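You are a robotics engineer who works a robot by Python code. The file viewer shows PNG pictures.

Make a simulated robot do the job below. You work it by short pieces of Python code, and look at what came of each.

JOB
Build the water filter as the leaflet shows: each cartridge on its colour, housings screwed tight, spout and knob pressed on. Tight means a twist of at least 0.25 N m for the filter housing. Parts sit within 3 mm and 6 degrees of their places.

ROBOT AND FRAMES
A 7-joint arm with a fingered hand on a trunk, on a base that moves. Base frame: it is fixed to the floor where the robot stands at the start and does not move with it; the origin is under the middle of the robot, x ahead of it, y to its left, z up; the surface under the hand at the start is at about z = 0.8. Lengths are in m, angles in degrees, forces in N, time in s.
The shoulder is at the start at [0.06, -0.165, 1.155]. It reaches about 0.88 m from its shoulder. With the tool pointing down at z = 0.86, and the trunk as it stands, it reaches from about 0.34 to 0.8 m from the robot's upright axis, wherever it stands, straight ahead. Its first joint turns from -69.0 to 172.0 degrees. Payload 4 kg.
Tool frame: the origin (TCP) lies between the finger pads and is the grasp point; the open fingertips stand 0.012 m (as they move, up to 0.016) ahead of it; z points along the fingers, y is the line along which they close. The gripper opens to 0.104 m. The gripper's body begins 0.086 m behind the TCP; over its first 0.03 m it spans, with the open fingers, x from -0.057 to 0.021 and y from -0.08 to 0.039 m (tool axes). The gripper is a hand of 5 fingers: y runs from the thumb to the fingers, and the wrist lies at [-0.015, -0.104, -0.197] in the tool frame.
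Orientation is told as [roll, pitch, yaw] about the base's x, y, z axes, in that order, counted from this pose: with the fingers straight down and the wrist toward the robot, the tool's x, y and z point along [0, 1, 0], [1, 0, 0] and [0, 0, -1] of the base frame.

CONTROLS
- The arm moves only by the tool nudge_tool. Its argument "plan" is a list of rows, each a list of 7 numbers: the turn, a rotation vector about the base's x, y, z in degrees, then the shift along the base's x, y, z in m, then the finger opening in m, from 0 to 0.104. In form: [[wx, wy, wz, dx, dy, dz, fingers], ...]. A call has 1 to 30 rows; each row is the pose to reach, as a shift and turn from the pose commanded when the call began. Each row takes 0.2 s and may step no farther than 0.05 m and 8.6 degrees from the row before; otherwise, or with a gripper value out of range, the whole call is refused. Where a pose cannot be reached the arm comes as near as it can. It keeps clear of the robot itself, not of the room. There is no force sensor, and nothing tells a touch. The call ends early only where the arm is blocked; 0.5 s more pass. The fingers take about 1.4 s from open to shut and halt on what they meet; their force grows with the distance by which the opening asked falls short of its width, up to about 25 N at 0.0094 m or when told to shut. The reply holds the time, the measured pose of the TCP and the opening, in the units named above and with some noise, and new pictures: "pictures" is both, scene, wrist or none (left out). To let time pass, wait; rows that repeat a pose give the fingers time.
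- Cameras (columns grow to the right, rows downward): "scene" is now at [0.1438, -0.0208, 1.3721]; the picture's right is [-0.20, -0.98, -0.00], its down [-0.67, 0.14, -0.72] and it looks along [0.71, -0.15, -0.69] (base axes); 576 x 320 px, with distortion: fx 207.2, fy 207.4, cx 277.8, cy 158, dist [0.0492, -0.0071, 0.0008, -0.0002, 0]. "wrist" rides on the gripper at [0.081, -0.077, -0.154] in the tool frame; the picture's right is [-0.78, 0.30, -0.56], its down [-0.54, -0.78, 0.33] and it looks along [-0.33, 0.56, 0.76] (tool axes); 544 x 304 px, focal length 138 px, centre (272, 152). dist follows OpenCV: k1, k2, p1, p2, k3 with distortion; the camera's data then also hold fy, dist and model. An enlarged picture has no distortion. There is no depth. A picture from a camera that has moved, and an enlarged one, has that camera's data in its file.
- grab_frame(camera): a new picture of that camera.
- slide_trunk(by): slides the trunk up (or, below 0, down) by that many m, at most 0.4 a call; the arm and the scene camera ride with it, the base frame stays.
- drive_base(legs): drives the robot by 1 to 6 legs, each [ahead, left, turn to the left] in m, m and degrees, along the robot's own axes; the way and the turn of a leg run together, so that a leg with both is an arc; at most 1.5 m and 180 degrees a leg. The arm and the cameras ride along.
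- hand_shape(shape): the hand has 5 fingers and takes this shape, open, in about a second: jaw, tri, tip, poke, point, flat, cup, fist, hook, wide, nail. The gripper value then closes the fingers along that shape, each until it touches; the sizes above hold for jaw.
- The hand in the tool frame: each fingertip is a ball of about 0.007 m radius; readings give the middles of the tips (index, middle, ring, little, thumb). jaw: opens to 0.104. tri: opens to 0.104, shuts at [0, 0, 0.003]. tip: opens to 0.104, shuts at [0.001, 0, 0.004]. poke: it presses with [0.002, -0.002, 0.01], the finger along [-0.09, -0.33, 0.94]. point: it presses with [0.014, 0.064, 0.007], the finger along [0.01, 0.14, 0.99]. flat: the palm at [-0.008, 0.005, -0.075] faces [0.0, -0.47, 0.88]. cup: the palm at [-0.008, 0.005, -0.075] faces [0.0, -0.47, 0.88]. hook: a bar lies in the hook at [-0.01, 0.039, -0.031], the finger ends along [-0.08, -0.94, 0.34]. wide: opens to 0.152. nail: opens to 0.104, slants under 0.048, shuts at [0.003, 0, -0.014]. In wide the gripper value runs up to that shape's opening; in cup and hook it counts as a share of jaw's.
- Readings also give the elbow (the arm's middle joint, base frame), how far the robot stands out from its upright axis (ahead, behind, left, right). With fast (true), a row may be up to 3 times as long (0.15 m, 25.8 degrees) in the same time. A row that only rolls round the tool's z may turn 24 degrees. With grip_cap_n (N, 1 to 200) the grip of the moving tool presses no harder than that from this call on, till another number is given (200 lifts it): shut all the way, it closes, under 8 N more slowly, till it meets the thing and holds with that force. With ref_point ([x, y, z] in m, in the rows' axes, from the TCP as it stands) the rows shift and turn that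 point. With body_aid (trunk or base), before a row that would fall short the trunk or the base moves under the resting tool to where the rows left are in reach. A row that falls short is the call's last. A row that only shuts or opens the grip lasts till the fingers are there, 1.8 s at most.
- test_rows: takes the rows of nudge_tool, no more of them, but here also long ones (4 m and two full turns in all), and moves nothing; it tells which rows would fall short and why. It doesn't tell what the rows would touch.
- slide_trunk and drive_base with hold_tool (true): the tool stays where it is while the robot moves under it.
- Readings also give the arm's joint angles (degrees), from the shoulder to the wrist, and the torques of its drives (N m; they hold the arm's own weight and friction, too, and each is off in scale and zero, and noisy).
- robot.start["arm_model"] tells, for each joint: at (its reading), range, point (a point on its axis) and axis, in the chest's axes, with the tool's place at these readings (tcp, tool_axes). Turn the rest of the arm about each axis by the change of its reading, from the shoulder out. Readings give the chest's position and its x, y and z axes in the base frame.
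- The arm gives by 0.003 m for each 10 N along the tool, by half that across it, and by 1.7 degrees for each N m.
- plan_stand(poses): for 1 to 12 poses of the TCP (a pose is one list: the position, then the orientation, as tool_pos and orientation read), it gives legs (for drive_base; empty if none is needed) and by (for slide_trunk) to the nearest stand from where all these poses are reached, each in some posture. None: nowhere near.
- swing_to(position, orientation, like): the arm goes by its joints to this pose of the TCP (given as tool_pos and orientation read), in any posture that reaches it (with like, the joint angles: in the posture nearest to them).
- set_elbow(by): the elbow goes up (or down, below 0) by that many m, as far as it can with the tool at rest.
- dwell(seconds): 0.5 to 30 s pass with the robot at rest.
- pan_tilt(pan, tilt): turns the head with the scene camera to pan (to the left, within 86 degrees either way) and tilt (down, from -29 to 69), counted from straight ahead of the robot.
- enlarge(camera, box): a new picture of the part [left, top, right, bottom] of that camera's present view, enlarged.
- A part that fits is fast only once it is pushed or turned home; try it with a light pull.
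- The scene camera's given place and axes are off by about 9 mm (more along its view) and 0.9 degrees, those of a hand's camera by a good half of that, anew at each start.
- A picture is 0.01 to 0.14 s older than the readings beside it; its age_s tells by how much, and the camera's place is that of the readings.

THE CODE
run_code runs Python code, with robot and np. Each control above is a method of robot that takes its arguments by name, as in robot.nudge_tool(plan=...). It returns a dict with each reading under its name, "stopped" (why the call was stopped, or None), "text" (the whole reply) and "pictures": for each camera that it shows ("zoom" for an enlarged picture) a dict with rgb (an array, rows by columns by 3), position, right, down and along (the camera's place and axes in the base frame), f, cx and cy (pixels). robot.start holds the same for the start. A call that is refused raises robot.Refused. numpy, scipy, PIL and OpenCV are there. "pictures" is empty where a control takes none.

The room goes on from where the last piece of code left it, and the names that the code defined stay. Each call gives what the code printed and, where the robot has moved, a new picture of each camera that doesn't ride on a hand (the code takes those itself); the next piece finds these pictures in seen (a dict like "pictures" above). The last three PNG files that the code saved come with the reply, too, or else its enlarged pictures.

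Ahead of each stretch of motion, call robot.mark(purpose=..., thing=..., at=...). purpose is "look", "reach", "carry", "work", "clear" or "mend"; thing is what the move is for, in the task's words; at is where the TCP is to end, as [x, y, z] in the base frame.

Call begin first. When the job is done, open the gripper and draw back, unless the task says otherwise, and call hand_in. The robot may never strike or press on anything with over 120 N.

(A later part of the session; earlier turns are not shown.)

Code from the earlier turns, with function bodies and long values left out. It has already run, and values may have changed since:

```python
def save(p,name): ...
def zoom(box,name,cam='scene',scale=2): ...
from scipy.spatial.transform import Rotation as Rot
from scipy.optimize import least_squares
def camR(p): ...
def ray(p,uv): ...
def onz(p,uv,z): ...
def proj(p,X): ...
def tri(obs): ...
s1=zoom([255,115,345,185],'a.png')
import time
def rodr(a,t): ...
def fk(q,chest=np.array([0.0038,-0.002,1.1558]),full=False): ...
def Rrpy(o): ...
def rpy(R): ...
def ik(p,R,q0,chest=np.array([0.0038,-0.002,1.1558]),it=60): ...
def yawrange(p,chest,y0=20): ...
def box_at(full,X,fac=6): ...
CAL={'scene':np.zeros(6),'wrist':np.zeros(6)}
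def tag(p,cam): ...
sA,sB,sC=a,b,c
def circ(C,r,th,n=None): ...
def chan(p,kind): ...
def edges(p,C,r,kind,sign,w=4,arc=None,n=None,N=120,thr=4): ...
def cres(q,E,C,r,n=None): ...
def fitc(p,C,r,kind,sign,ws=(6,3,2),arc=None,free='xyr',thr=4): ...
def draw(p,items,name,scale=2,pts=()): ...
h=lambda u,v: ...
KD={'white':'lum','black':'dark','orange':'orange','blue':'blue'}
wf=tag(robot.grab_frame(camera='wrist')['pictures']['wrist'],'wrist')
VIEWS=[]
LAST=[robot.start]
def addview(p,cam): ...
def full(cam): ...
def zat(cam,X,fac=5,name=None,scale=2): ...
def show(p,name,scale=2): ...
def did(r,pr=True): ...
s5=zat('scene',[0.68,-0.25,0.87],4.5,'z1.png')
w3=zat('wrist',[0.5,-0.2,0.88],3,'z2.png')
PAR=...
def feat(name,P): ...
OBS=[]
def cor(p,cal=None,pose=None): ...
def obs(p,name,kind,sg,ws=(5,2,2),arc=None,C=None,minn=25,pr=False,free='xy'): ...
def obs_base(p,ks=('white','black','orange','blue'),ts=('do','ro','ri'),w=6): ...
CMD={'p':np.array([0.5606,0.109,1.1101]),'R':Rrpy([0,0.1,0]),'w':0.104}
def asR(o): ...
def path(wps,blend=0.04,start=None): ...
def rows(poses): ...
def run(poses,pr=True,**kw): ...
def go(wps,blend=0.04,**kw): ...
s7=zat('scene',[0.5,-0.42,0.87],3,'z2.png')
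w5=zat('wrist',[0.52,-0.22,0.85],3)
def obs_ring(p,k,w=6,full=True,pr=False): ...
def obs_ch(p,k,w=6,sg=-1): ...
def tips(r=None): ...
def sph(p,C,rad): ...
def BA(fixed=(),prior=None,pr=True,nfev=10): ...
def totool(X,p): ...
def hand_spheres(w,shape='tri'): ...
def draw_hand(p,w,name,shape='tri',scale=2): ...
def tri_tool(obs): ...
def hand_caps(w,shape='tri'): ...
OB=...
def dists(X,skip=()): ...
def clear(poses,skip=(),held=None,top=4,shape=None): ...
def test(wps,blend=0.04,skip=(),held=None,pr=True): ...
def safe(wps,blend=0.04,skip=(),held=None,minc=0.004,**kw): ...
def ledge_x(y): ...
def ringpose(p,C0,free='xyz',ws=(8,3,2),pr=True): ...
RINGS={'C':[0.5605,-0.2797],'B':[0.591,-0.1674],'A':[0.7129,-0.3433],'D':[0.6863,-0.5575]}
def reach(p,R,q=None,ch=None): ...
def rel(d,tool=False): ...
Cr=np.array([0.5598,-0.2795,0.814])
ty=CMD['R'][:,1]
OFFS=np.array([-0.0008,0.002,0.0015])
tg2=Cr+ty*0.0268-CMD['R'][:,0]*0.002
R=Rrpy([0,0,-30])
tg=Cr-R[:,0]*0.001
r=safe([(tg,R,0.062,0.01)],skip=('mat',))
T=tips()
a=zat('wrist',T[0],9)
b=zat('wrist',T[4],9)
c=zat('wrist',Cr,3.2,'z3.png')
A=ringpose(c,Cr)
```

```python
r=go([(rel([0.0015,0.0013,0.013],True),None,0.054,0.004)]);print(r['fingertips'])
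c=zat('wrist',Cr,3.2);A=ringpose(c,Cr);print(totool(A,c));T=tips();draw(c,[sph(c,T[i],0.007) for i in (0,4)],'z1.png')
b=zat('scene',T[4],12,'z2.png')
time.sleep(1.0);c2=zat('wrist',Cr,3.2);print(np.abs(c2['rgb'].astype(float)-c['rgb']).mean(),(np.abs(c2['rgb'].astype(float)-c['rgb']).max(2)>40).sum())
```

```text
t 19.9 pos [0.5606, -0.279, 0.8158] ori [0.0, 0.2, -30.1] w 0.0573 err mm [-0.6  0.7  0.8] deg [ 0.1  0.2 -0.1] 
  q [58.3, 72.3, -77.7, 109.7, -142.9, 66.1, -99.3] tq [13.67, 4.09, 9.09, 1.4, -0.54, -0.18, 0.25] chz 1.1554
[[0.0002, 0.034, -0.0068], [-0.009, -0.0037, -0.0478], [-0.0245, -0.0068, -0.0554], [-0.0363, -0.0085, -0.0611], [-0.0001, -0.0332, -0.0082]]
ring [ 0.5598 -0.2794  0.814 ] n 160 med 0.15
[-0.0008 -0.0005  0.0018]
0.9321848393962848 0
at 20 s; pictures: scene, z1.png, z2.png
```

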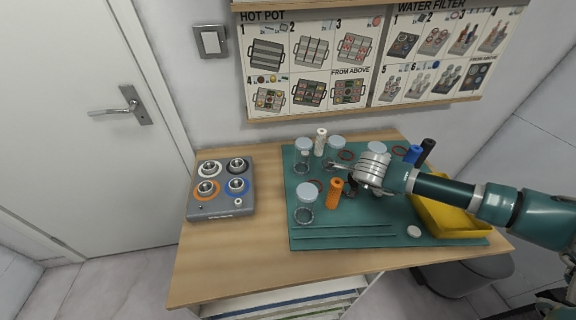

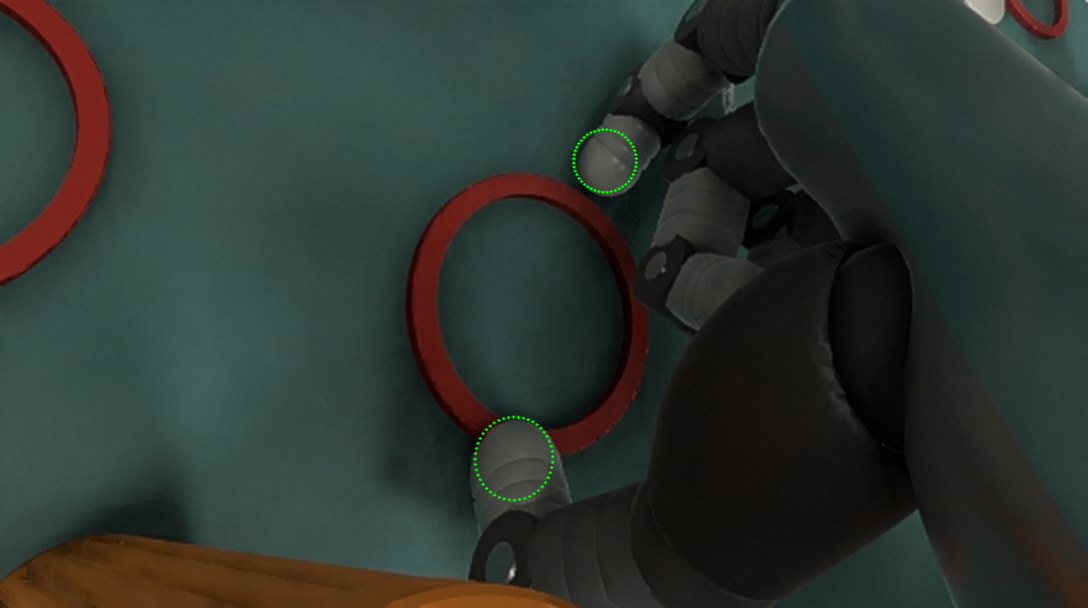

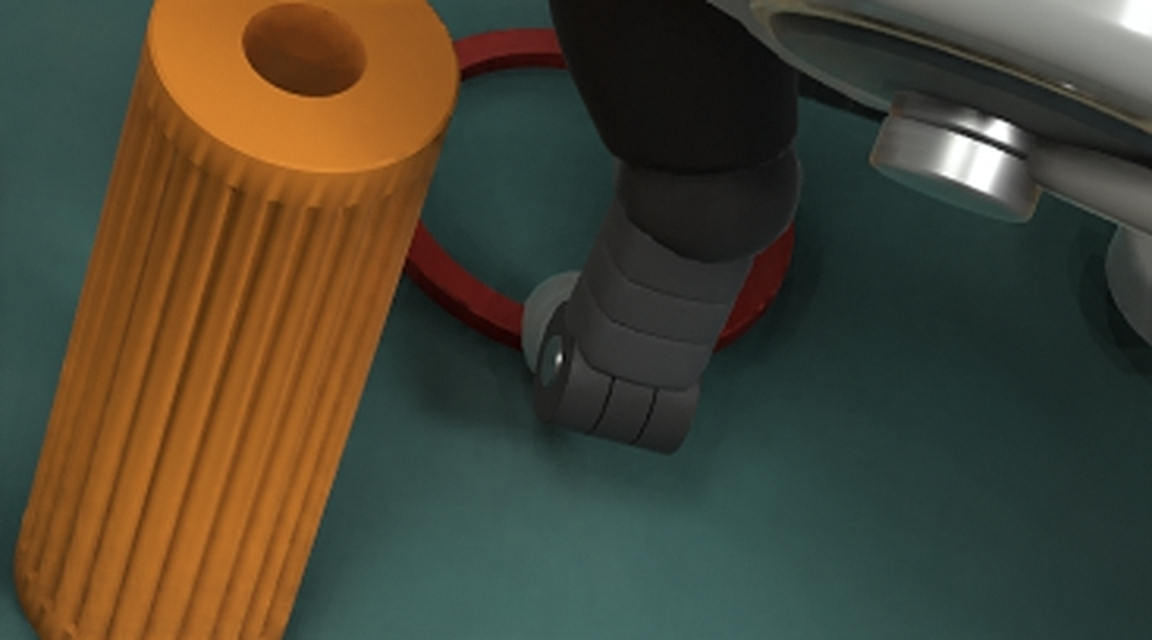

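```python
r=go([(rel([-0.0003,-0.0003,0.0055],True),None,None,0.003)]);print(r['fingertips'])
c=zat('wrist',Cr,3.2);A=ringpose(c,Cr);print(totool(A,c));T=tips();draw(c,[sph(c,T[i],0.007) for i in (0,4)],'z1.png')
r=run([(CMD['p'],CMD['R'],0.0)],grip_cap_n=5);print(r['fingertips'])
c=zat('wrist',Cr,3.2);A=ringpose(c,Cr);print(totool(A,c));T=tips();draw(c,[sph(c,T[i],0.007) for i in (0,4)],'z2.png')
```

```text
t 20.7 pos [0.561, -0.2804, 0.8082] ori [0.0, 0.2, -30.1] w 0.0537 err mm [ 0.2 -0.6 -1.3] deg [ 0.1  0.2 -0.1] 
  q [57.8, 72.0, -78.0, 109.2, -143.6, 65.6, -98.8] tq [13.79, 3.8, 8.71, 1.49, -0.62, -0.12, 0.31] chz 1.1554
[[-0.0005, 0.0332, -0.009], [-0.009, -0.0039, -0.0473], [-0.0245, -0.0068, -0.0554], [-0.0363, -0.0085, -0.0611], [0.0002, -0.0349, -0.0114]]
ring [ 0.5583 -0.2786  0.8137] n 164 med 0.16
[ 0.0002 -0.0033 -0.0055]
t 21.8 pos [0.561, -0.2803, 0.8082] ori [0.1, 0.2, -30.1] w 0.0509 err mm [ 0.2 -0.5 -1.3] deg [ 0.2  0.1 -0.1] 
  q [57.8, 72.0, -78.0, 109.2, -143.6, 65.6, -98.8] tq [14.1, 4.91, 8.71, 1.57, -0.51, -0.11, 0.25] chz 1.1554
[[0.0015, 0.0324, -0.0111], [-0.009, -0.0046, -0.053], [-0.0257, -0.0065, -0.0614], [-0.0362, -0.0068, -0.0663], [0.0004, -0.0329, -0.0136]]
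ring [ 0.5597 -0.2786  0.8139] n 153 med 0.22
[ 0.0008 -0.002  -0.0057]
at 22 s; pictures: scene, z1.png, z2.png
```

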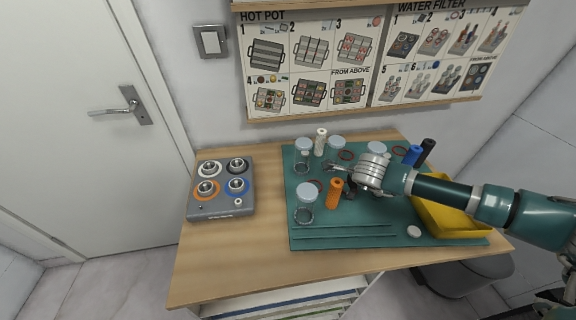

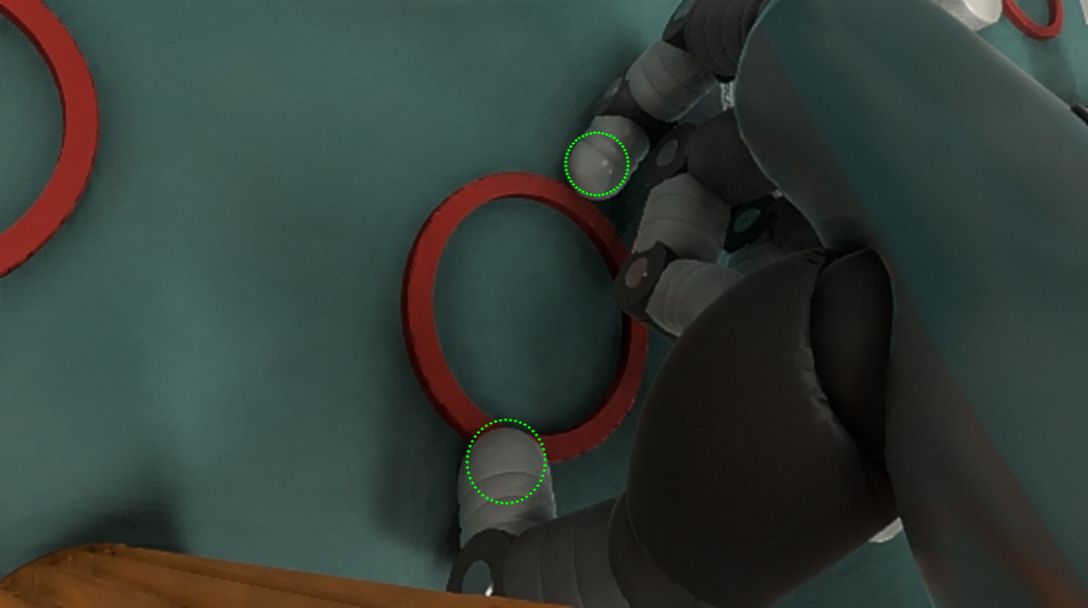

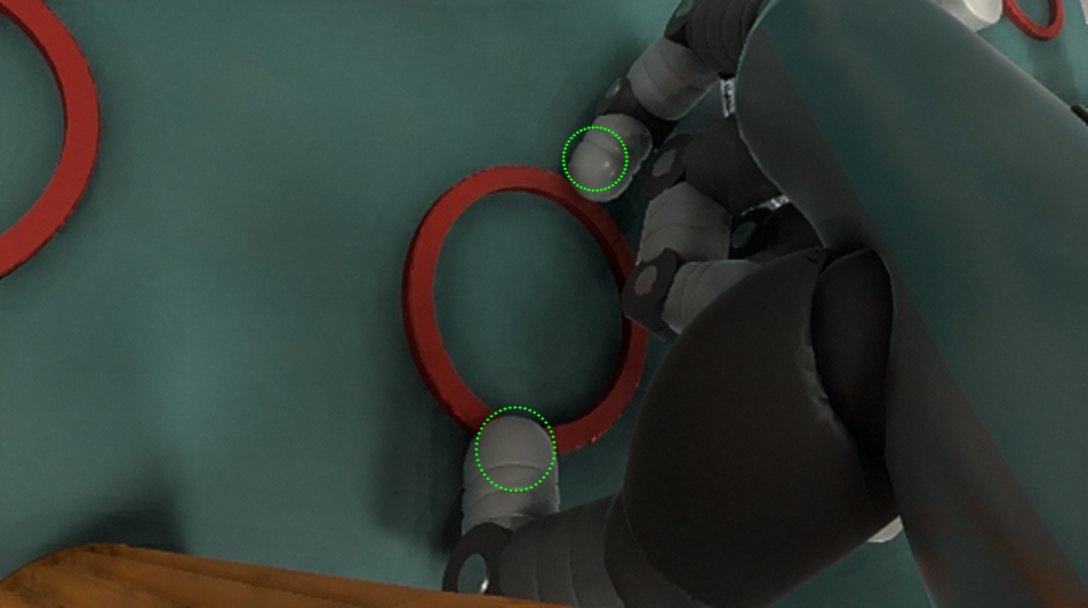

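```python
robot.mark(purpose='carry',thing='sealing ring',at=[0.725,0.174,0.85])
r=go([(rel([0,0,0.024]),None,None,0.008)]);print(r['fingertips'])
C0=np.array(r['tool_pos'])+[0,0,0.005];c=zat('wrist',C0,3.2);A=ringpose(c,C0);print(totool(A,c));T=tips();draw(c,[sph(c,T[i],0.007) for i in (0,4)],'z1.png')
b=zat('scene',C0,9,'z2.png')
```

```text
t 23.0 pos [0.561, -0.2791, 0.8331] ori [0.2, 0.1, -30.1] w 0.0509 err mm [ 0.2  0.7 -0.4] deg [ 0.2 -0.  -0.1] 
  q [59.7, 73.2, -76.5, 111.0, -140.9, 67.8, -100.7] tq [13.29, 4.44, 9.04, 1.46, -0.48, -0.26, 0.21] chz 1.1554
[[0.0015, 0.0324, -0.0111], [-0.0097, -0.0035, -0.0568], [-0.0257, -0.0055, -0.0646], [-0.0373, -0.0074, -0.0688], [0.0004, -0.0329, -0.0136]]
ring [ 0.5602 -0.2794  0.8378] n 185 med 0.21
[-0.0006 -0.0005 -0.0047]
at 23 s; pictures: scene, z1.png, z2.png
```

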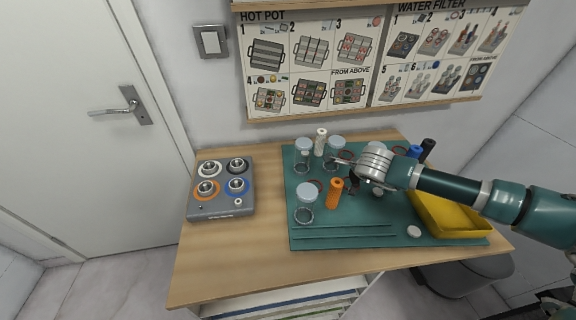

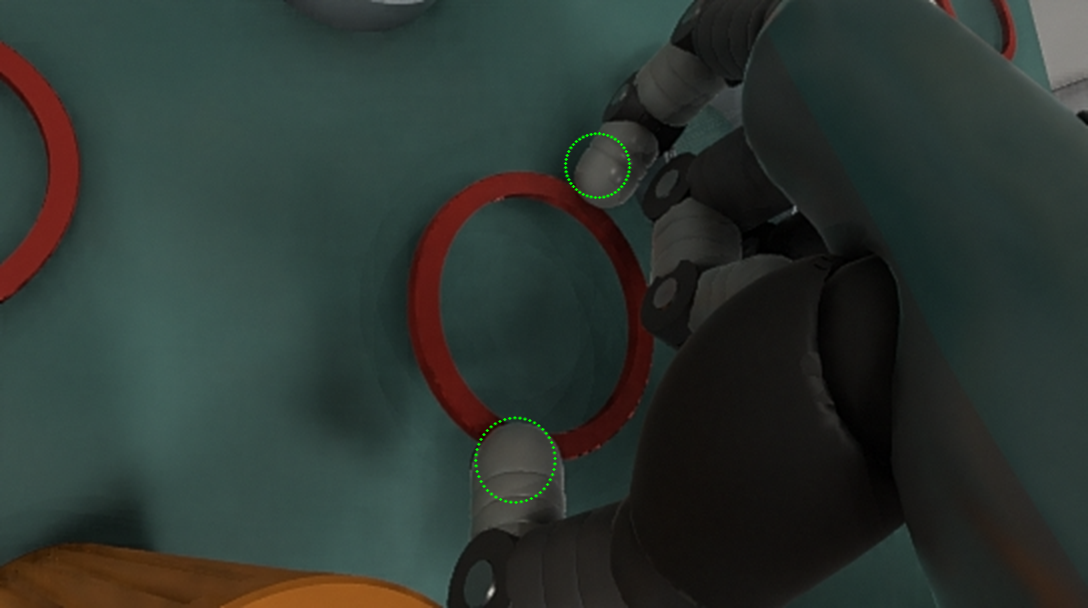

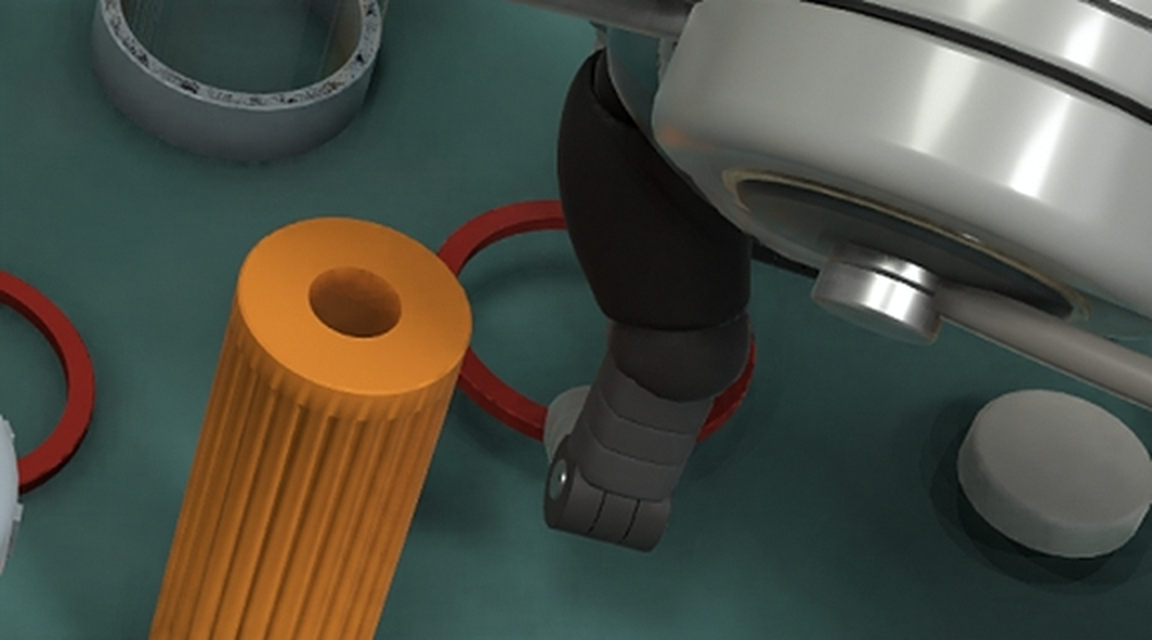

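```python
def ringpose5(p,C0,n0=(0,0,1),ws=(8,3,2),pr=True):
    C=np.array(C0,float);q=cor(p);t=PAR['t_ring'];nn=np.array(n0[:2],float)
    parts=((PAR['r_go'],0,1,(100,260)),(PAR['r_go'],-t,1,(-80,80)),(PAR['r_gi'],0,-1,(-80,80)),(PAR['r_gi'],-t,-1,(100,260)))
    N=lambda a:np.r_[a,1]/np.linalg.norm(np.r_[a,1])
    for w in ws:
        Es=[edges(p,C+N(nn)*dz,rr,'red',sg,w,arc,n=N(nn),thr=8,N=200) for rr,dz,sg,arc in parts]
        def f(x): return np.concatenate([cres(q,E,x[:3]+N(x[3:])*pt[1],pt[0],N(x[3:]))*(1 if pt[1]==0 else 0.4) for E,pt in zip(Es,parts) if len(E)])
        s=least_squares(f,np.r_[C,nn],loss='cauchy',f_scale=0.4,x_scale=[0.001]*3+[0.02]*2);C=s.x[:3];nn=s.x[3:]
    if pr: print('ring',C,'tilt',np.degrees(nn).round(1),'n',len(s.fun),'med',np.median(np.abs(s.fun)).round(2))
    return C,N(nn)
def sockpose(p,k,free='xyz',d0=(0,0,0),ts=('do','ri','ro'),ws=(8,3,2),pr=True):
    d=np.array(d0,float);q=cor(p);spec={'do':(KD[k],1),'di':(KD[k],-1),'ri':('lum',-1),'ro':('lum',1)};m=len(free)
    for i,w in enumerate(ws):
        use=ts if i else ts[:1]
        Es={t:edges(p,feat(t+':'+k,PAR)[0]+d,feat(t+':'+k,PAR)[1],*spec[t],w,N=200,thr=6) for t in use}
        def f(x):
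            dd=d.copy();dd[:m]=x
            return np.concatenate([cres(q,E,feat(t+':'+k,PAR)[0]+dd,feat(t+':'+k,PAR)[1])-(spec[t][1]*PAR['b_'+p['cam']]*{'lum':1,'dark':-1}.get(spec[t][0],0)) for t,E in Es.items() if len(E)])
        s=least_squares(f,d[:m],loss='cauchy',f_scale=0.4,x_scale=0.001);d[:m]=s.x
    if pr: print('socket',k,'shift mm',(d*1e3).round(1),{t:len(E) for t,E in Es.items()},'med',np.median(np.abs(s.fun)).round(2))
    return feat('ro:'+k,PAR)[0]+d
def sock(k,z=0): return np.array([PAR['sx_'+k],PAR['sy_'+k],z])
ringpose5(c,A)
_hc2=hand_caps
def hand_caps(w,shape='tri'):
    if shape!='nail': return _hc2(w,shape)
    C=_hc2(w,'tip');y=w/2+0.007;z=np.interp(w,[0.05,0.062,0.075,0.1],[-0.013,-0.005,0.0,0.004]);k=np.interp(w,[0.05,0.1],[1,0])
    tip=np.array([0.002,y,z]);dip=tip+[0,0.016*k,-0.018+0.009*k];pip=np.array([0.005,0.044+(y-0.03)*0.55,-0.044]);mcp=np.array([0.007,0.021,-0.08])
    C[0:3]=[(tip,dip,0.0078),(dip,pip,0.0098),(pip,mcp,0.0105)]
    tip=np.array([0.001,-y,z-0.001]);ip=tip+[0,-0.008-0.015*k,-0.023+0.014*k];mcp=np.array([0.002,-0.052-(y-0.03)*0.5,-0.058])
    C[12:15]=[(tip,ip,0.0085),(ip,mcp,0.0115),(mcp+[0,0,-0.012],np.array([0.002,-0.052,-0.095]),0.018)]
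    return C
CW=[None]
_clear=clear
def clear(poses,skip=(),held=None,top=4,shape=None):
    return _clear([(p,R,max(w,LAST[0]['width']) if w==0 else w) for p,R,w in poses],skip,held,top,shape)
HR=np.array([[0.027*np.cos(a),0.027*np.sin(a),-0.003,0.003] for a in np.linspace(0,6.28,24)])
wp=[([0.56,-0.279,0.99],None,None,0.035),(sock('white',0.975)+[-0.01,-0.02,0],[0,0,-20]),(sock('white',0.866),None,None,0.03)]
r=safe(wp,0.045,held=HR,skip=('pin_white',));print(r['fingertips'])
C0=np.array(r['tool_pos'])+[0,0,0.005];c=zat('wrist',C0-[0,0,0.01],2.8);A,n=ringpose5(c,C0);print(totool(A,c));S=sockpose(c,'white');print('ring-rim mm',(A-S)*1e3)
draw(c,[(A,0.0293,n),(S,0.0237)],'z1.png');b=zat('scene',C0,8,'z2.png')
```

```text
ring [ 0.5601 -0.2789  0.8386] tilt [ 0.8 -0.7] n 306 med 0.13
19 rows: every row is in reach | [('boss_white', (0.0084, 18)), ('H3', (0.0117, 0)), ('orange', (0.0195, 0)), ('boss_orange', (0.0243, 18))]
t 27.7 pos [0.7261, 0.1731, 0.8679] ori [0.4, 0.2, -19.7] w 0.0509 err mm [ 0.7 -0.5  1.9] deg [0.4 0.1 0.3] 
  q [77.2, -1.5, -84.3, 56.8, -140.6, 80.6, -98.3] tq [23.31, -3.26, 7.01, 2.36, -0.54, -0.12, 0.23] chz 1.155
[[0.0022, 0.0321, -0.0119], [-0.0097, -0.0035, -0.0568], [-0.0257, -0.0055, -0.0646], [-0.0373, -0.0074, -0.0688], [0.0004, -0.0329, -0.0136]]
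ring [0.7261 0.1758 0.8717] tilt [ 0.6 -0.9] n 286 med 0.13
[ 0.0026 -0.001  -0.0038]
socket white shift mm [ 1.2  2.5 -0.5] {'do': 167, 'ri': 67, 'ro': 44} med 0.13
ring-rim mm [-0.5073 -0.1781 14.6495]
at 28 s; pictures: scene, z1.png, z2.png
```

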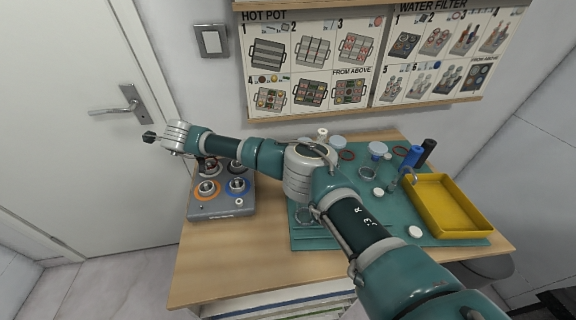

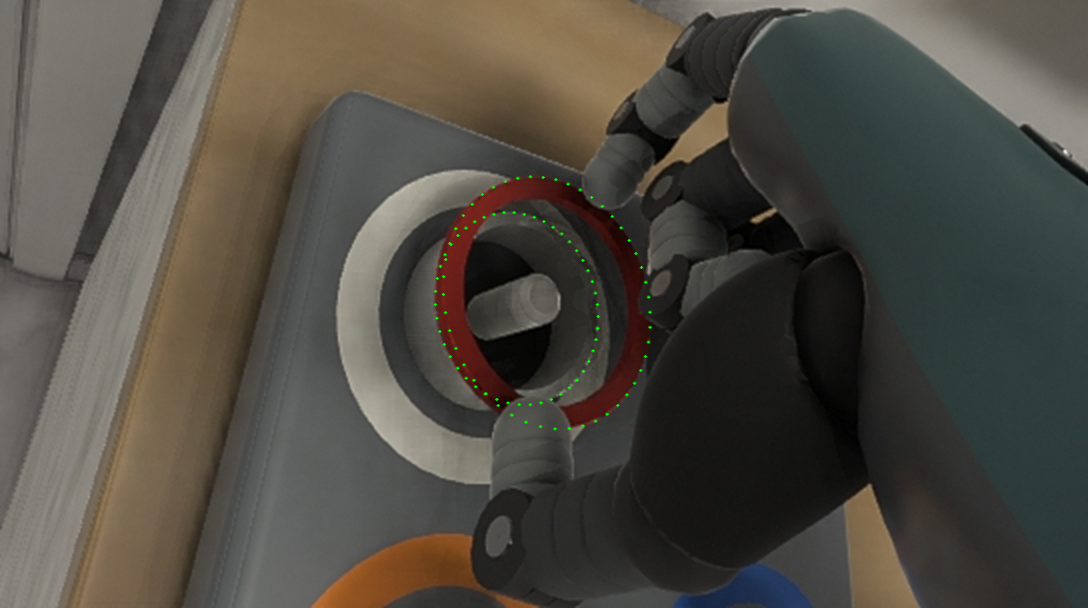

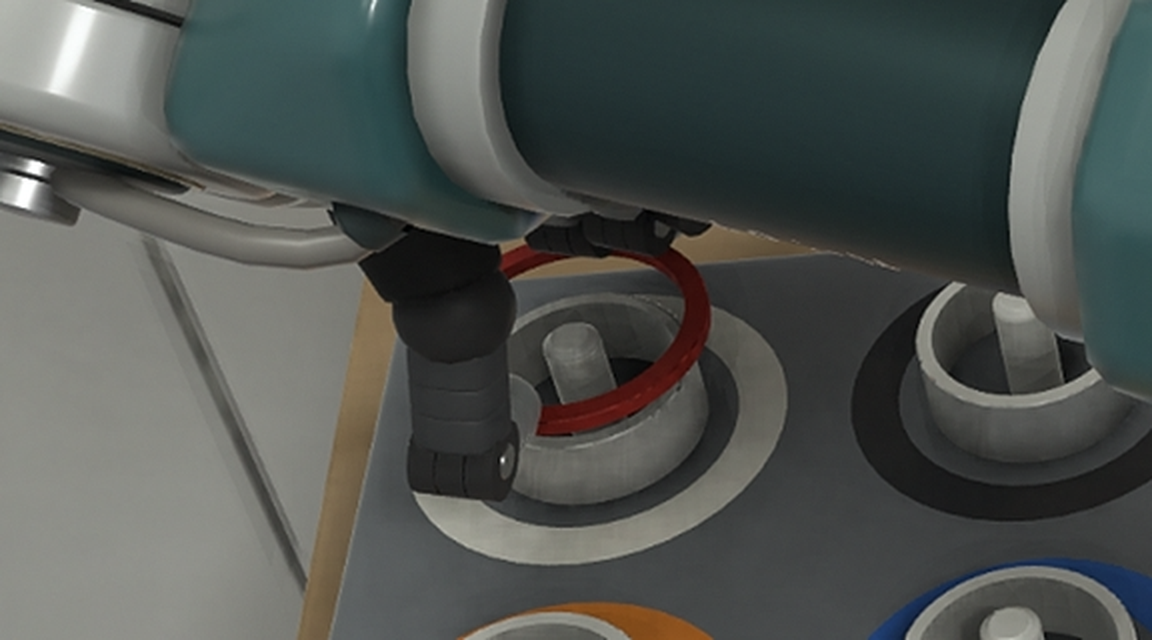

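```python
def incam(X,p): q=cor(p);return (np.array(X)-q['position'])@camR(q)
CAMP=np.array([0.081,-0.077,-0.154]);CAMR=(lambda p:Rrpy(p['tool'][1]).T@camR(p))(wf|{'tool':VIEWS[0]['tool']})
def hand(X,p):
    """point in the tool frame, by the wrist picture's own pose"""
    d=CAL['wrist'];return CAMP+CAMR@(d[3:]+Rot.from_rotvec(d[:3]).apply(incam(X,p)))
def unhand(x,p):
    d=CAL['wrist'];q=cor(p);return q['position']+camR(q)@Rot.from_rotvec(d[:3]).inv().apply(CAMR.T@(np.array(x)-CAMP)-d[3:])
print('in hand',hand(A,c))
r=go([(rel([0.0005,0.0002,-0.009]),None,None,0.005)])
hx=hand(A,c);C0=np.array(r['tool_pos'])+[0,0,0.005];c=zat('wrist',C0-[0,0,0.01],2.8);A,n=ringpose5(c,unhand(hx,c));print(hand(A,c));S=sockpose(c,'white');print('ring-rim mm',(A-S)*1e3)
draw(c,[(A,0.0293,n),(S,0.0237)],'z1.png');b=zat('scene',C0,8)
Sb=sockpose(b,'white','xy');Ab=ringpose(b,Sb+A-S,'xy');print('scene ring-rim',(Ab-Sb)*1e3);draw(b,[(Ab,0.0293),(Sb,0.0237)],'z2.png')
```

```text
in hand [ 0.0016 -0.     -0.0045]
t 28.5 pos [0.7255, 0.1739, 0.8582] ori [0.3, 0.2, -19.8] w 0.0509 err mm [-0.4  0.1  1.2] deg [0.4 0.1 0.2] 
  q [78.0, -1.7, -88.0, 55.9, -138.2, 78.4, -96.7] tq [22.97, -2.7, 6.84, 1.38, -0.67, -0.1, 0.23] chz 1.1564
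ring [0.7256 0.1753 0.8623] tilt [ 0.5 -0.3] n 232 med 0.15
[ 0.0016 -0.0001 -0.0044]
socket white shift mm [ 0.5  1.8 -0.4] {'do': 162, 'ri': 91, 'ro': 45} med 0.11
ring-rim mm [-0.2488 -0.0497  5.1221]
socket white shift mm [0.2 0.  0. ] {'do': 144, 'ri': 65, 'ro': 35} med 0.18
ring [0.7249 0.1728 0.8627] n 92 med 0.23
scene ring-rim [-0.7188 -0.8279  5.1221]
at 29 s; pictures: scene, z1.png, z2.png
```

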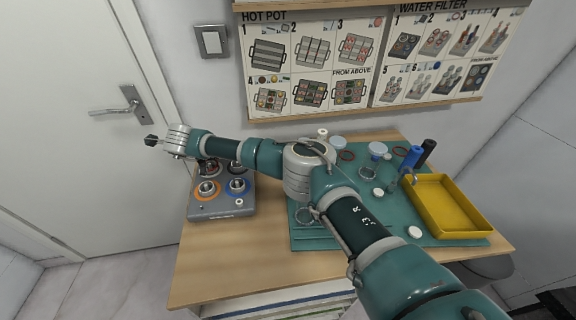

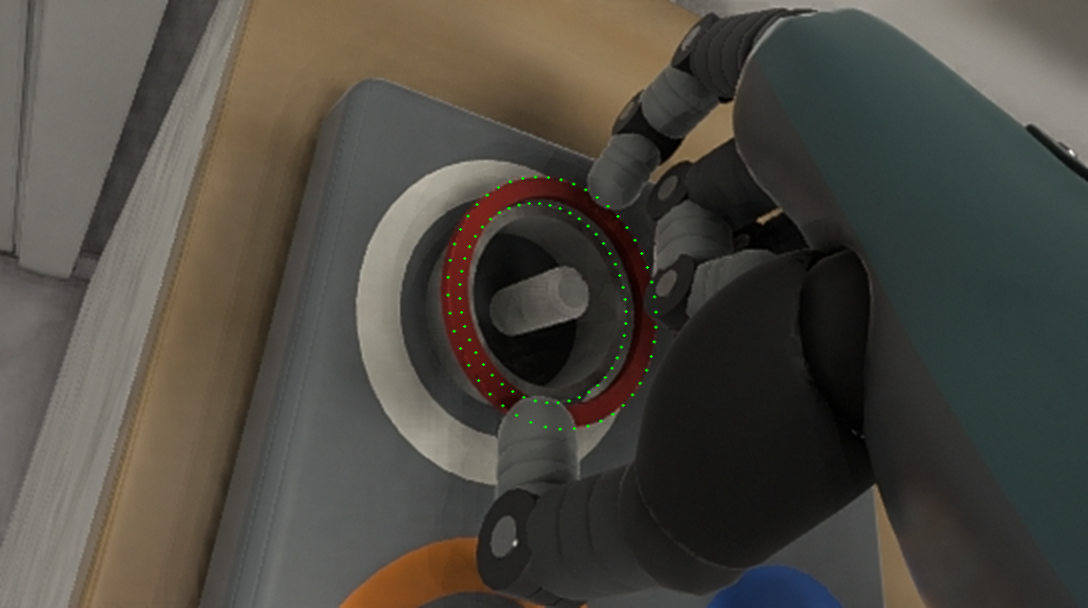

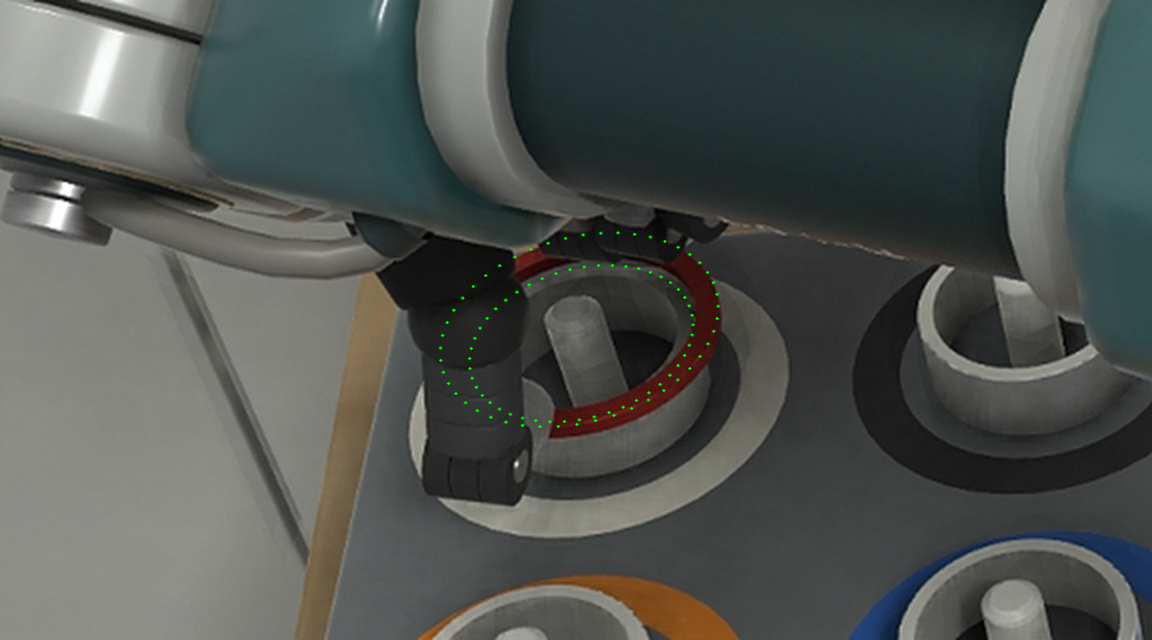

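```python
def ring_check(k,name='z1.png',scene=False):
    global hx,hn
    r=LAST[0];C0=np.array(r['tool_pos'])+[0,0,0.005];c=zat('wrist',C0-[0,0,0.01],2.8);A,n=ringpose5(c,unhand(hx,c));hx=hand(A,c);S=sockpose(c,k);print('in hand',hx,'ring-rim mm',((A-S)*1e3).round(1))
    draw(c,[(A,0.0293,n),(S,0.0237)],name);d=A-S
    if scene:
        b=zat('scene',C0,8);Sb=sockpose(b,k,'xy');Ab=ringpose(b,Sb+A-S,'xy');print('scene ring-rim',((Ab-Sb)*1e3).round(1));draw(b,[(Ab,0.0293),(Sb,0.0237)],'z2.png')
    return d,c
r=go([(rel([0.0001,0.0004,-0.008]),None,None,0.003)])
d,c=ring_check('white')
```

```text
t 29.4 pos [0.7252, 0.1748, 0.8499] ori [0.3, 0.2, -19.7] w 0.0509 err mm [-0.8  0.6  0.9] deg [0.4 0.1 0.3] 
  q [77.4, -1.9, -88.4, 55.3, -138.6, 77.7, -96.5] tq [22.86, -2.5, 6.87, 1.52, -0.72, -0.07, 0.34] chz 1.1564
ring [0.7259 0.174  0.8534] tilt [ 0.3 -0.4] n 181 med 0.21
socket white shift mm [ 0.9  0.8 -1. ] {'do': 153, 'ri': 169, 'ro': 200} med 0.2
in hand [ 0.0011  0.0002 -0.0041] ring-rim mm [-0.4 -0.3 -3.2]
at 29 s; pictures: scene, z1.png
```

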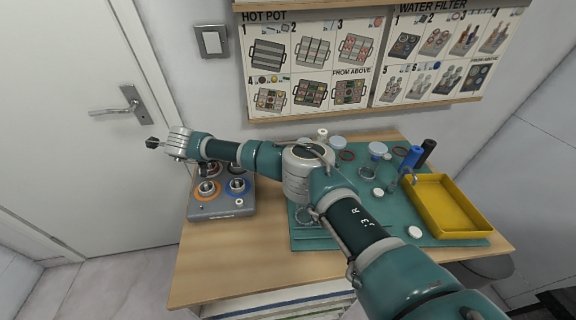

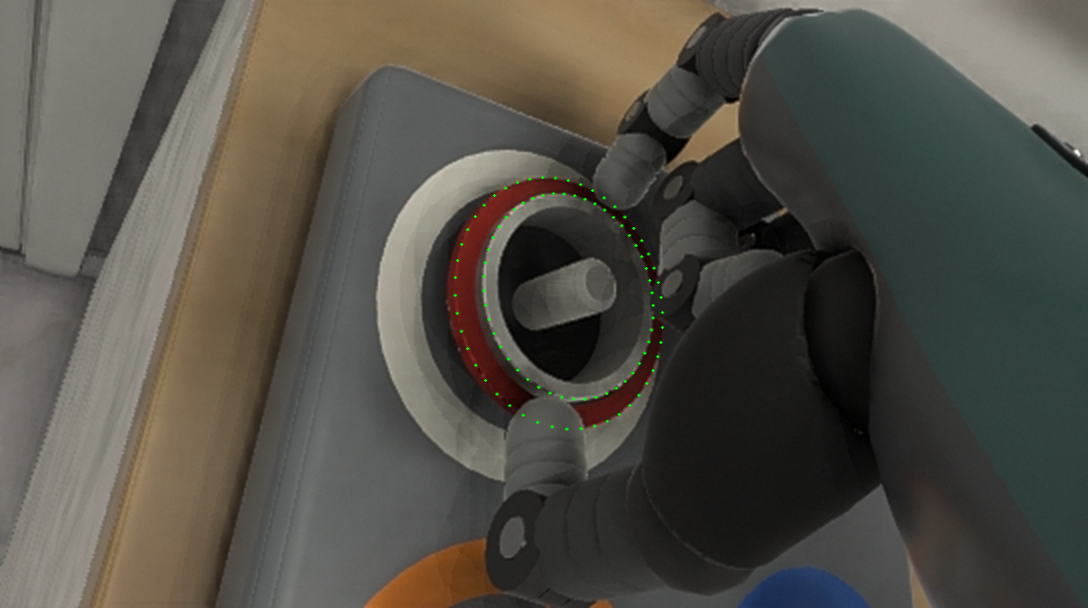

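```python
r=go([(rel([0.0003,0.0002,-0.0125]),None,None,0.004)]);print(r['fingertips'])
d,c=ring_check('white')
```

```text
t 30.6 pos [0.7267, 0.174, 0.8378] ori [0.4, 0.1, -19.8] w 0.0508 err mm [ 0.4 -0.4  1.3] deg [ 0.4 -0.   0.2] 
  q [76.5, -2.5, -89.0, 53.9, -139.0, 76.3, -96.3] tq [21.52, -3.74, 5.78, 0.53, -0.22, -0.07, 0.19] chz 1.1571
[[0.0022, 0.0321, -0.0119], [-0.0097, -0.0035, -0.0568], [-0.025, -0.0057, -0.0646], [-0.0373, -0.0074, -0.0688], [-0.0002, -0.0328, -0.0128]]
ring [0.7273 0.1756 0.8436] tilt [-0.4  0. ] n 135 med 0.1
socket white shift mm [1.6 2.3 0.1] {'do': 125, 'ri': 145, 'ro': 151} med 0.2
in hand [ 0.0009  0.0002 -0.0043] ring-rim mm [  0.3  -0.2 -14.1]
at 31 s; pictures: scene, z1.png
```

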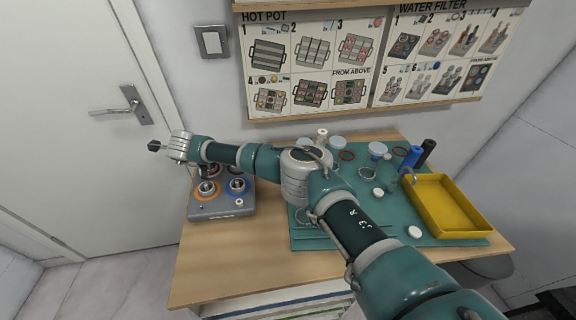

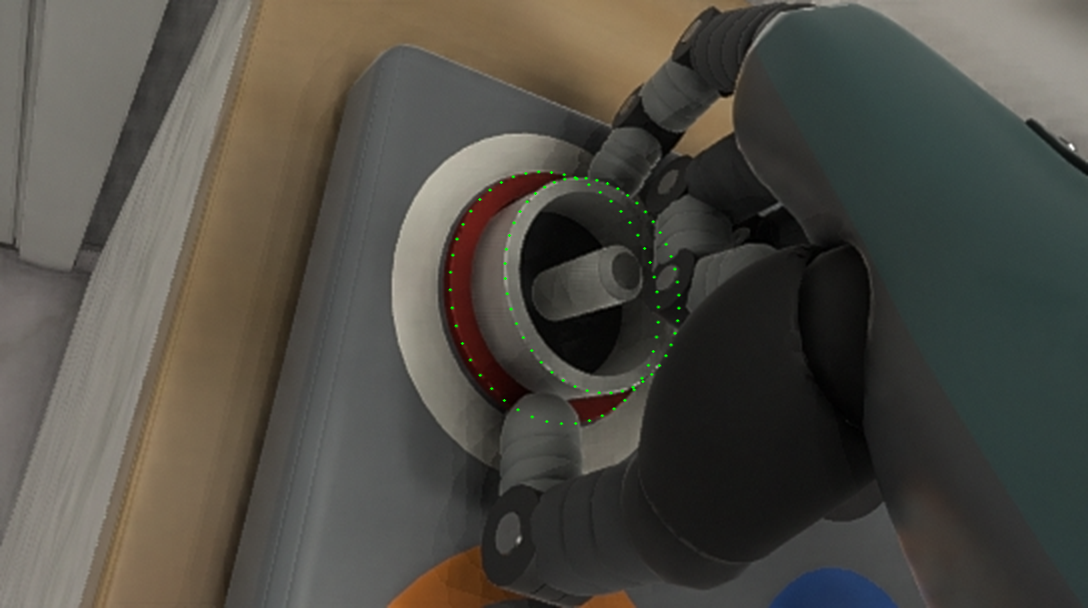

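```python
HXR=hx.copy()
c1=c
def add_sock(p,k,ts=('do','ri','ro')):
    S=sockpose(p,k,pr=False);d=S-feat('ro:'+k,PAR)[0];spec={'do':(KD[k],1),'ri':('lum',-1),'ro':('lum',1)}
    for t in ts:
        C,rr=feat(t+':'+k,PAR);E=edges(p,C+d,rr,*spec[t],2,N=150,thr=8)
        if len(E)>30:
            E=E[np.abs(cres(cor(p),E,C+d,rr))<0.8]
            if len(E)>30: OBS.append((p,t+':'+k,E,spec[t][1]*(-1 if spec[t][0]=='dark' else 1),spec[t][0]))
sR=zat('scene',[0.66,-0.50,0.86],5.5,'z1.png');sM=zat('scene',[0.66,-0.34,0.87],5.5,'z2.png')
for k,p in (('D',sR),('A',sM),('A',s1),('B',w5)):
    ringpose(p,np.r_[RINGS[k],0.814],'xy')
def topfit(p,C,r,kind='lum',sg=1,arc=None,free='xyr',ws=(6,3,2)):
    F=fitc(p,C,r,kind,sg,ws,arc,free=free);print(F['C'],round(F['r'],4),F['n'],round(F['rms'],2));return F
print('collars')
for k,ps in (('H1',(s1,s5,w5)),('H2',(s1,s5,w5)),('H3',(s1,s5,sB)),('H4',(w3,w5))):
    for p in ps: print(k,end=' ');topfit(p,OB[k][:2]+[0.811],0.0285,'blue',1,arc=(-80,80),free='xy')
print('holes')
for k,p in (('blue',sR),('black',sR),('white',s1),('white',s5)):
    print(k,end=' ');topfit(p,OB[k][:2]+[0.922],0.0071,'lum',-1,free='xy',ws=(8,3,2))
```

```text
ring [ 0.69   -0.5584  0.814 ] n 190 med 0.16
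ring [ 0.7134 -0.3426  0.814 ] n 210 med 0.17
ring [ 0.7135 -0.3427  0.814 ] n 212 med 0.13
ring [ 0.5926 -0.1679  0.814 ] n 152 med 0.15
collars
H1 Traceback (most recent call last):
  File "code41", line 17, in <module>
    for p in ps: print(k,end=' ');topfit(p,OB[k][:2]+[0.811],0.0285,'blue',1,arc=(-80,80),free='xy')
                                  ~~~~~~^^^^^^^^^^^^^^^^^^^^^^^^^^^^^^^^^^^^^^^^^^^^^^^^^^^^^^^^^^^^
  File "code41", line 14, in topfit
    F=fitc(p,C,r,kind,sg,ws,arc,free=free);print(F['C'],round(F['r'],4),F['n'],round(F['rms'],2));return F
                                                 ~^^^^^
TypeError: 'NoneType' object is not subscriptable
at 31 s; pictures: z1.png, z2.png
```

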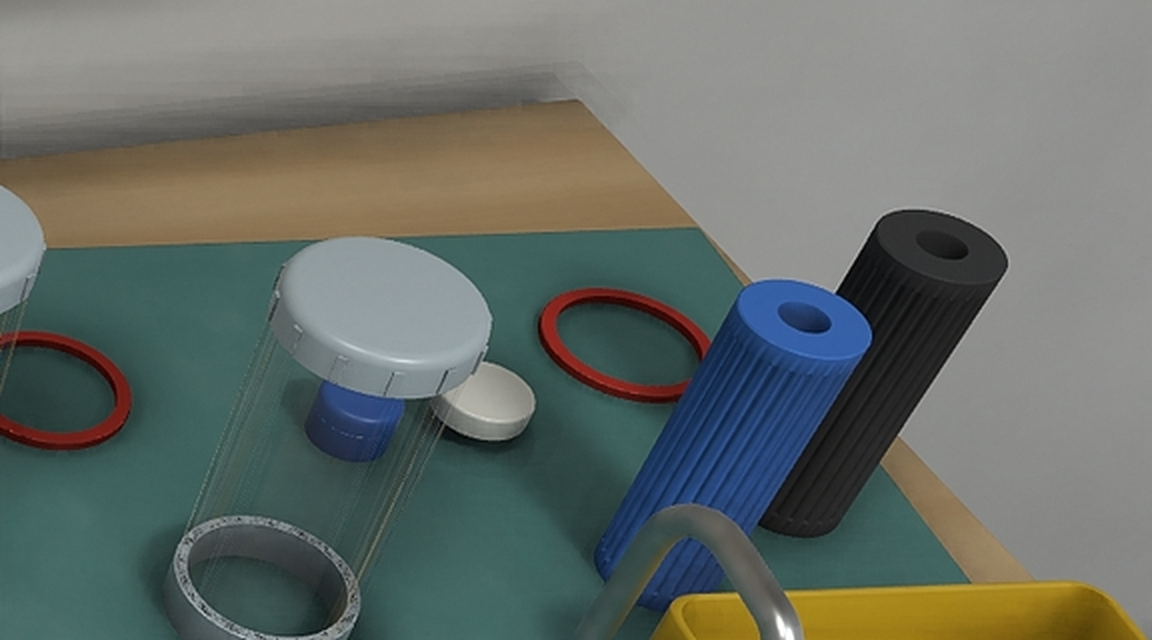

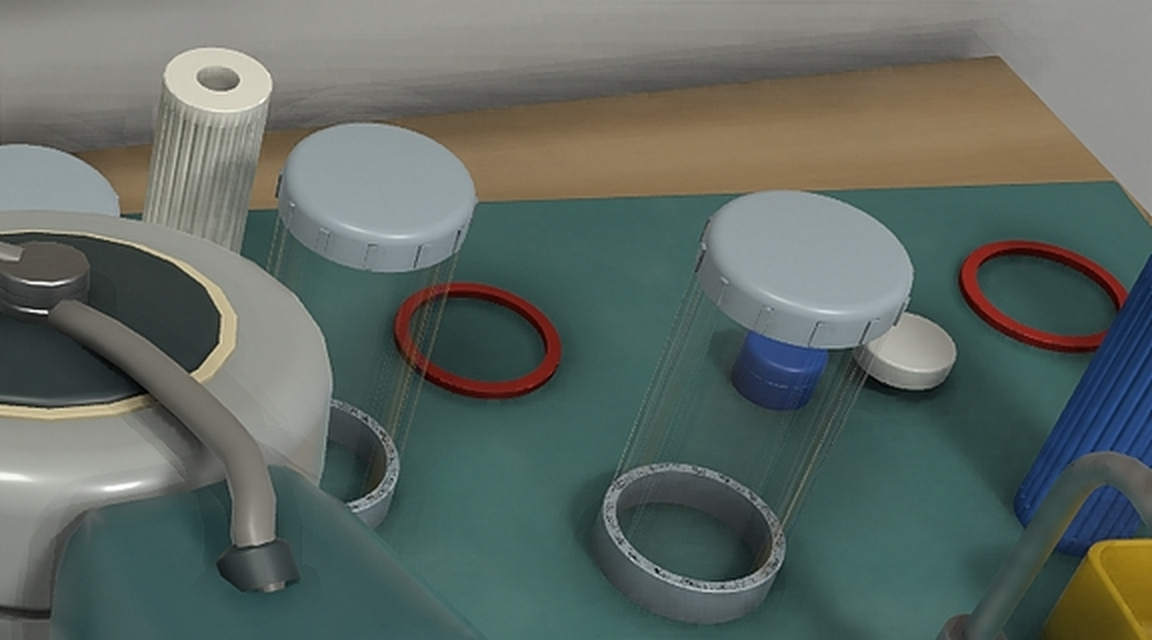

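```python
def topfit(p,C,r,kind='lum',sg=1,arc=None,free='xyr',ws=(6,3,2),thr=4):
    F=fitc(p,C,r,kind,sg,ws,arc,free=free,thr=thr)
    print(None if F is None else (F['C'],round(F['r'],4),F['n'],round(F['rms'],2)));return F
for k,ps in (('H1',(s1,s5,w5)),('H2',(s1,s5,w5)),('H3',(s1,s5,sB,sM)),('H4',(w3,w5))):
    for p in ps: print(k,end=' ');topfit(p,OB[k][:2]+[0.811],0.0285,'red',1,arc=(-88,88),free='xyr',thr=3)
for k,p in (('blue',sR),('black',sR),('white',s1),('white',s5),('white',sM)):
    C=onz(cor(p),h(*{'blue':(804,317),'black':(942,245)}[k]),0.922) if k!='white' else OB[k][:2]+[0.922]
    print(k,end=' ');topfit(p,C,0.0071,'lum',-1,free='xy',ws=(4,2),thr=2)
print('corner',onz(cor(sR),h(580,100),0.808),onz(cor(sR),h(1030,580),0.808),onz(cor(sR),h(0,158),0.808))
it=[]
for k in ('H2','H3'):
    it+=[(OB[k][:2]+[z],0.0285) for z in (0.811,0.829,0.928,0.942)]
draw(sM,it,'z1.png')
print('wall/floor',[onz(cor(s7),h(*u),0) for u in ((860,300),(995,130))])
```

```text
H1 (array([ 0.6726, -0.1472,  0.811 ]), np.float64(0.0283), 49, np.float64(0.2))
H1 (array([ 0.6729, -0.1472,  0.811 ]), np.float64(0.0285), 53, np.float64(0.17))
H1 (array([ 0.6729, -0.1475,  0.811 ]), np.float64(0.0285), 38, np.float64(0.22))
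H2 (array([ 0.66  , -0.2548,  0.811 ]), np.float64(0.0285), 51, np.float64(0.17))
H2 (array([ 0.6597, -0.2545,  0.811 ]), np.float64(0.0282), 52, np.float64(0.15))
H2 (array([ 0.6597, -0.2548,  0.811 ]), np.float64(0.0283), 47, np.float64(0.25))
H3 (array([ 0.6021, -0.3627,  0.811 ]), np.float64(0.0286), 49, np.float64(0.15))
H3 (array([ 0.6023, -0.3627,  0.811 ]), np.float64(0.0286), 49, np.float64(0.23))
H3 (array([ 0.602 , -0.3625,  0.811 ]), np.float64(0.0284), 52, np.float64(0.15))
H3 (array([ 0.6022, -0.3625,  0.811 ]), np.float64(0.0285), 49, np.float64(0.17))
H4 (array([ 0.4857, -0.0986,  0.811 ]), np.float64(0.0293), 35, np.float64(0.23))
H4 (array([ 0.4858, -0.0975,  0.811 ]), np.float64(0.0293), 33, np.float64(0.34))
blue (array([ 0.5901, -0.4994,  0.922 ]), 0.0071, 120, np.float64(0.08))
black (array([ 0.6104, -0.5626,  0.922 ]), 0.0071, 120, np.float64(0.11))
white (array([ 0.7469, -0.2396,  0.922 ]), 0.0071, 120, np.float64(0.08))
white (array([ 0.747 , -0.2395,  0.922 ]), 0.0071, 120, np.float64(0.11))
white (array([ 0.7469, -0.2395,  0.922 ]), 0.0071, 120, np.float64(0.11))
corner [ 0.8316 -0.637   0.808 ] [ 0.5623 -0.6202  0.808 ] [ 0.8473 -0.3876  0.808 ]
wall/floor [array([ 1.0016, -1.6058,  0.    ]), array([ 1.2586, -2.095 ,  0.    ])]
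at 31 s; pictures: z1.png
```

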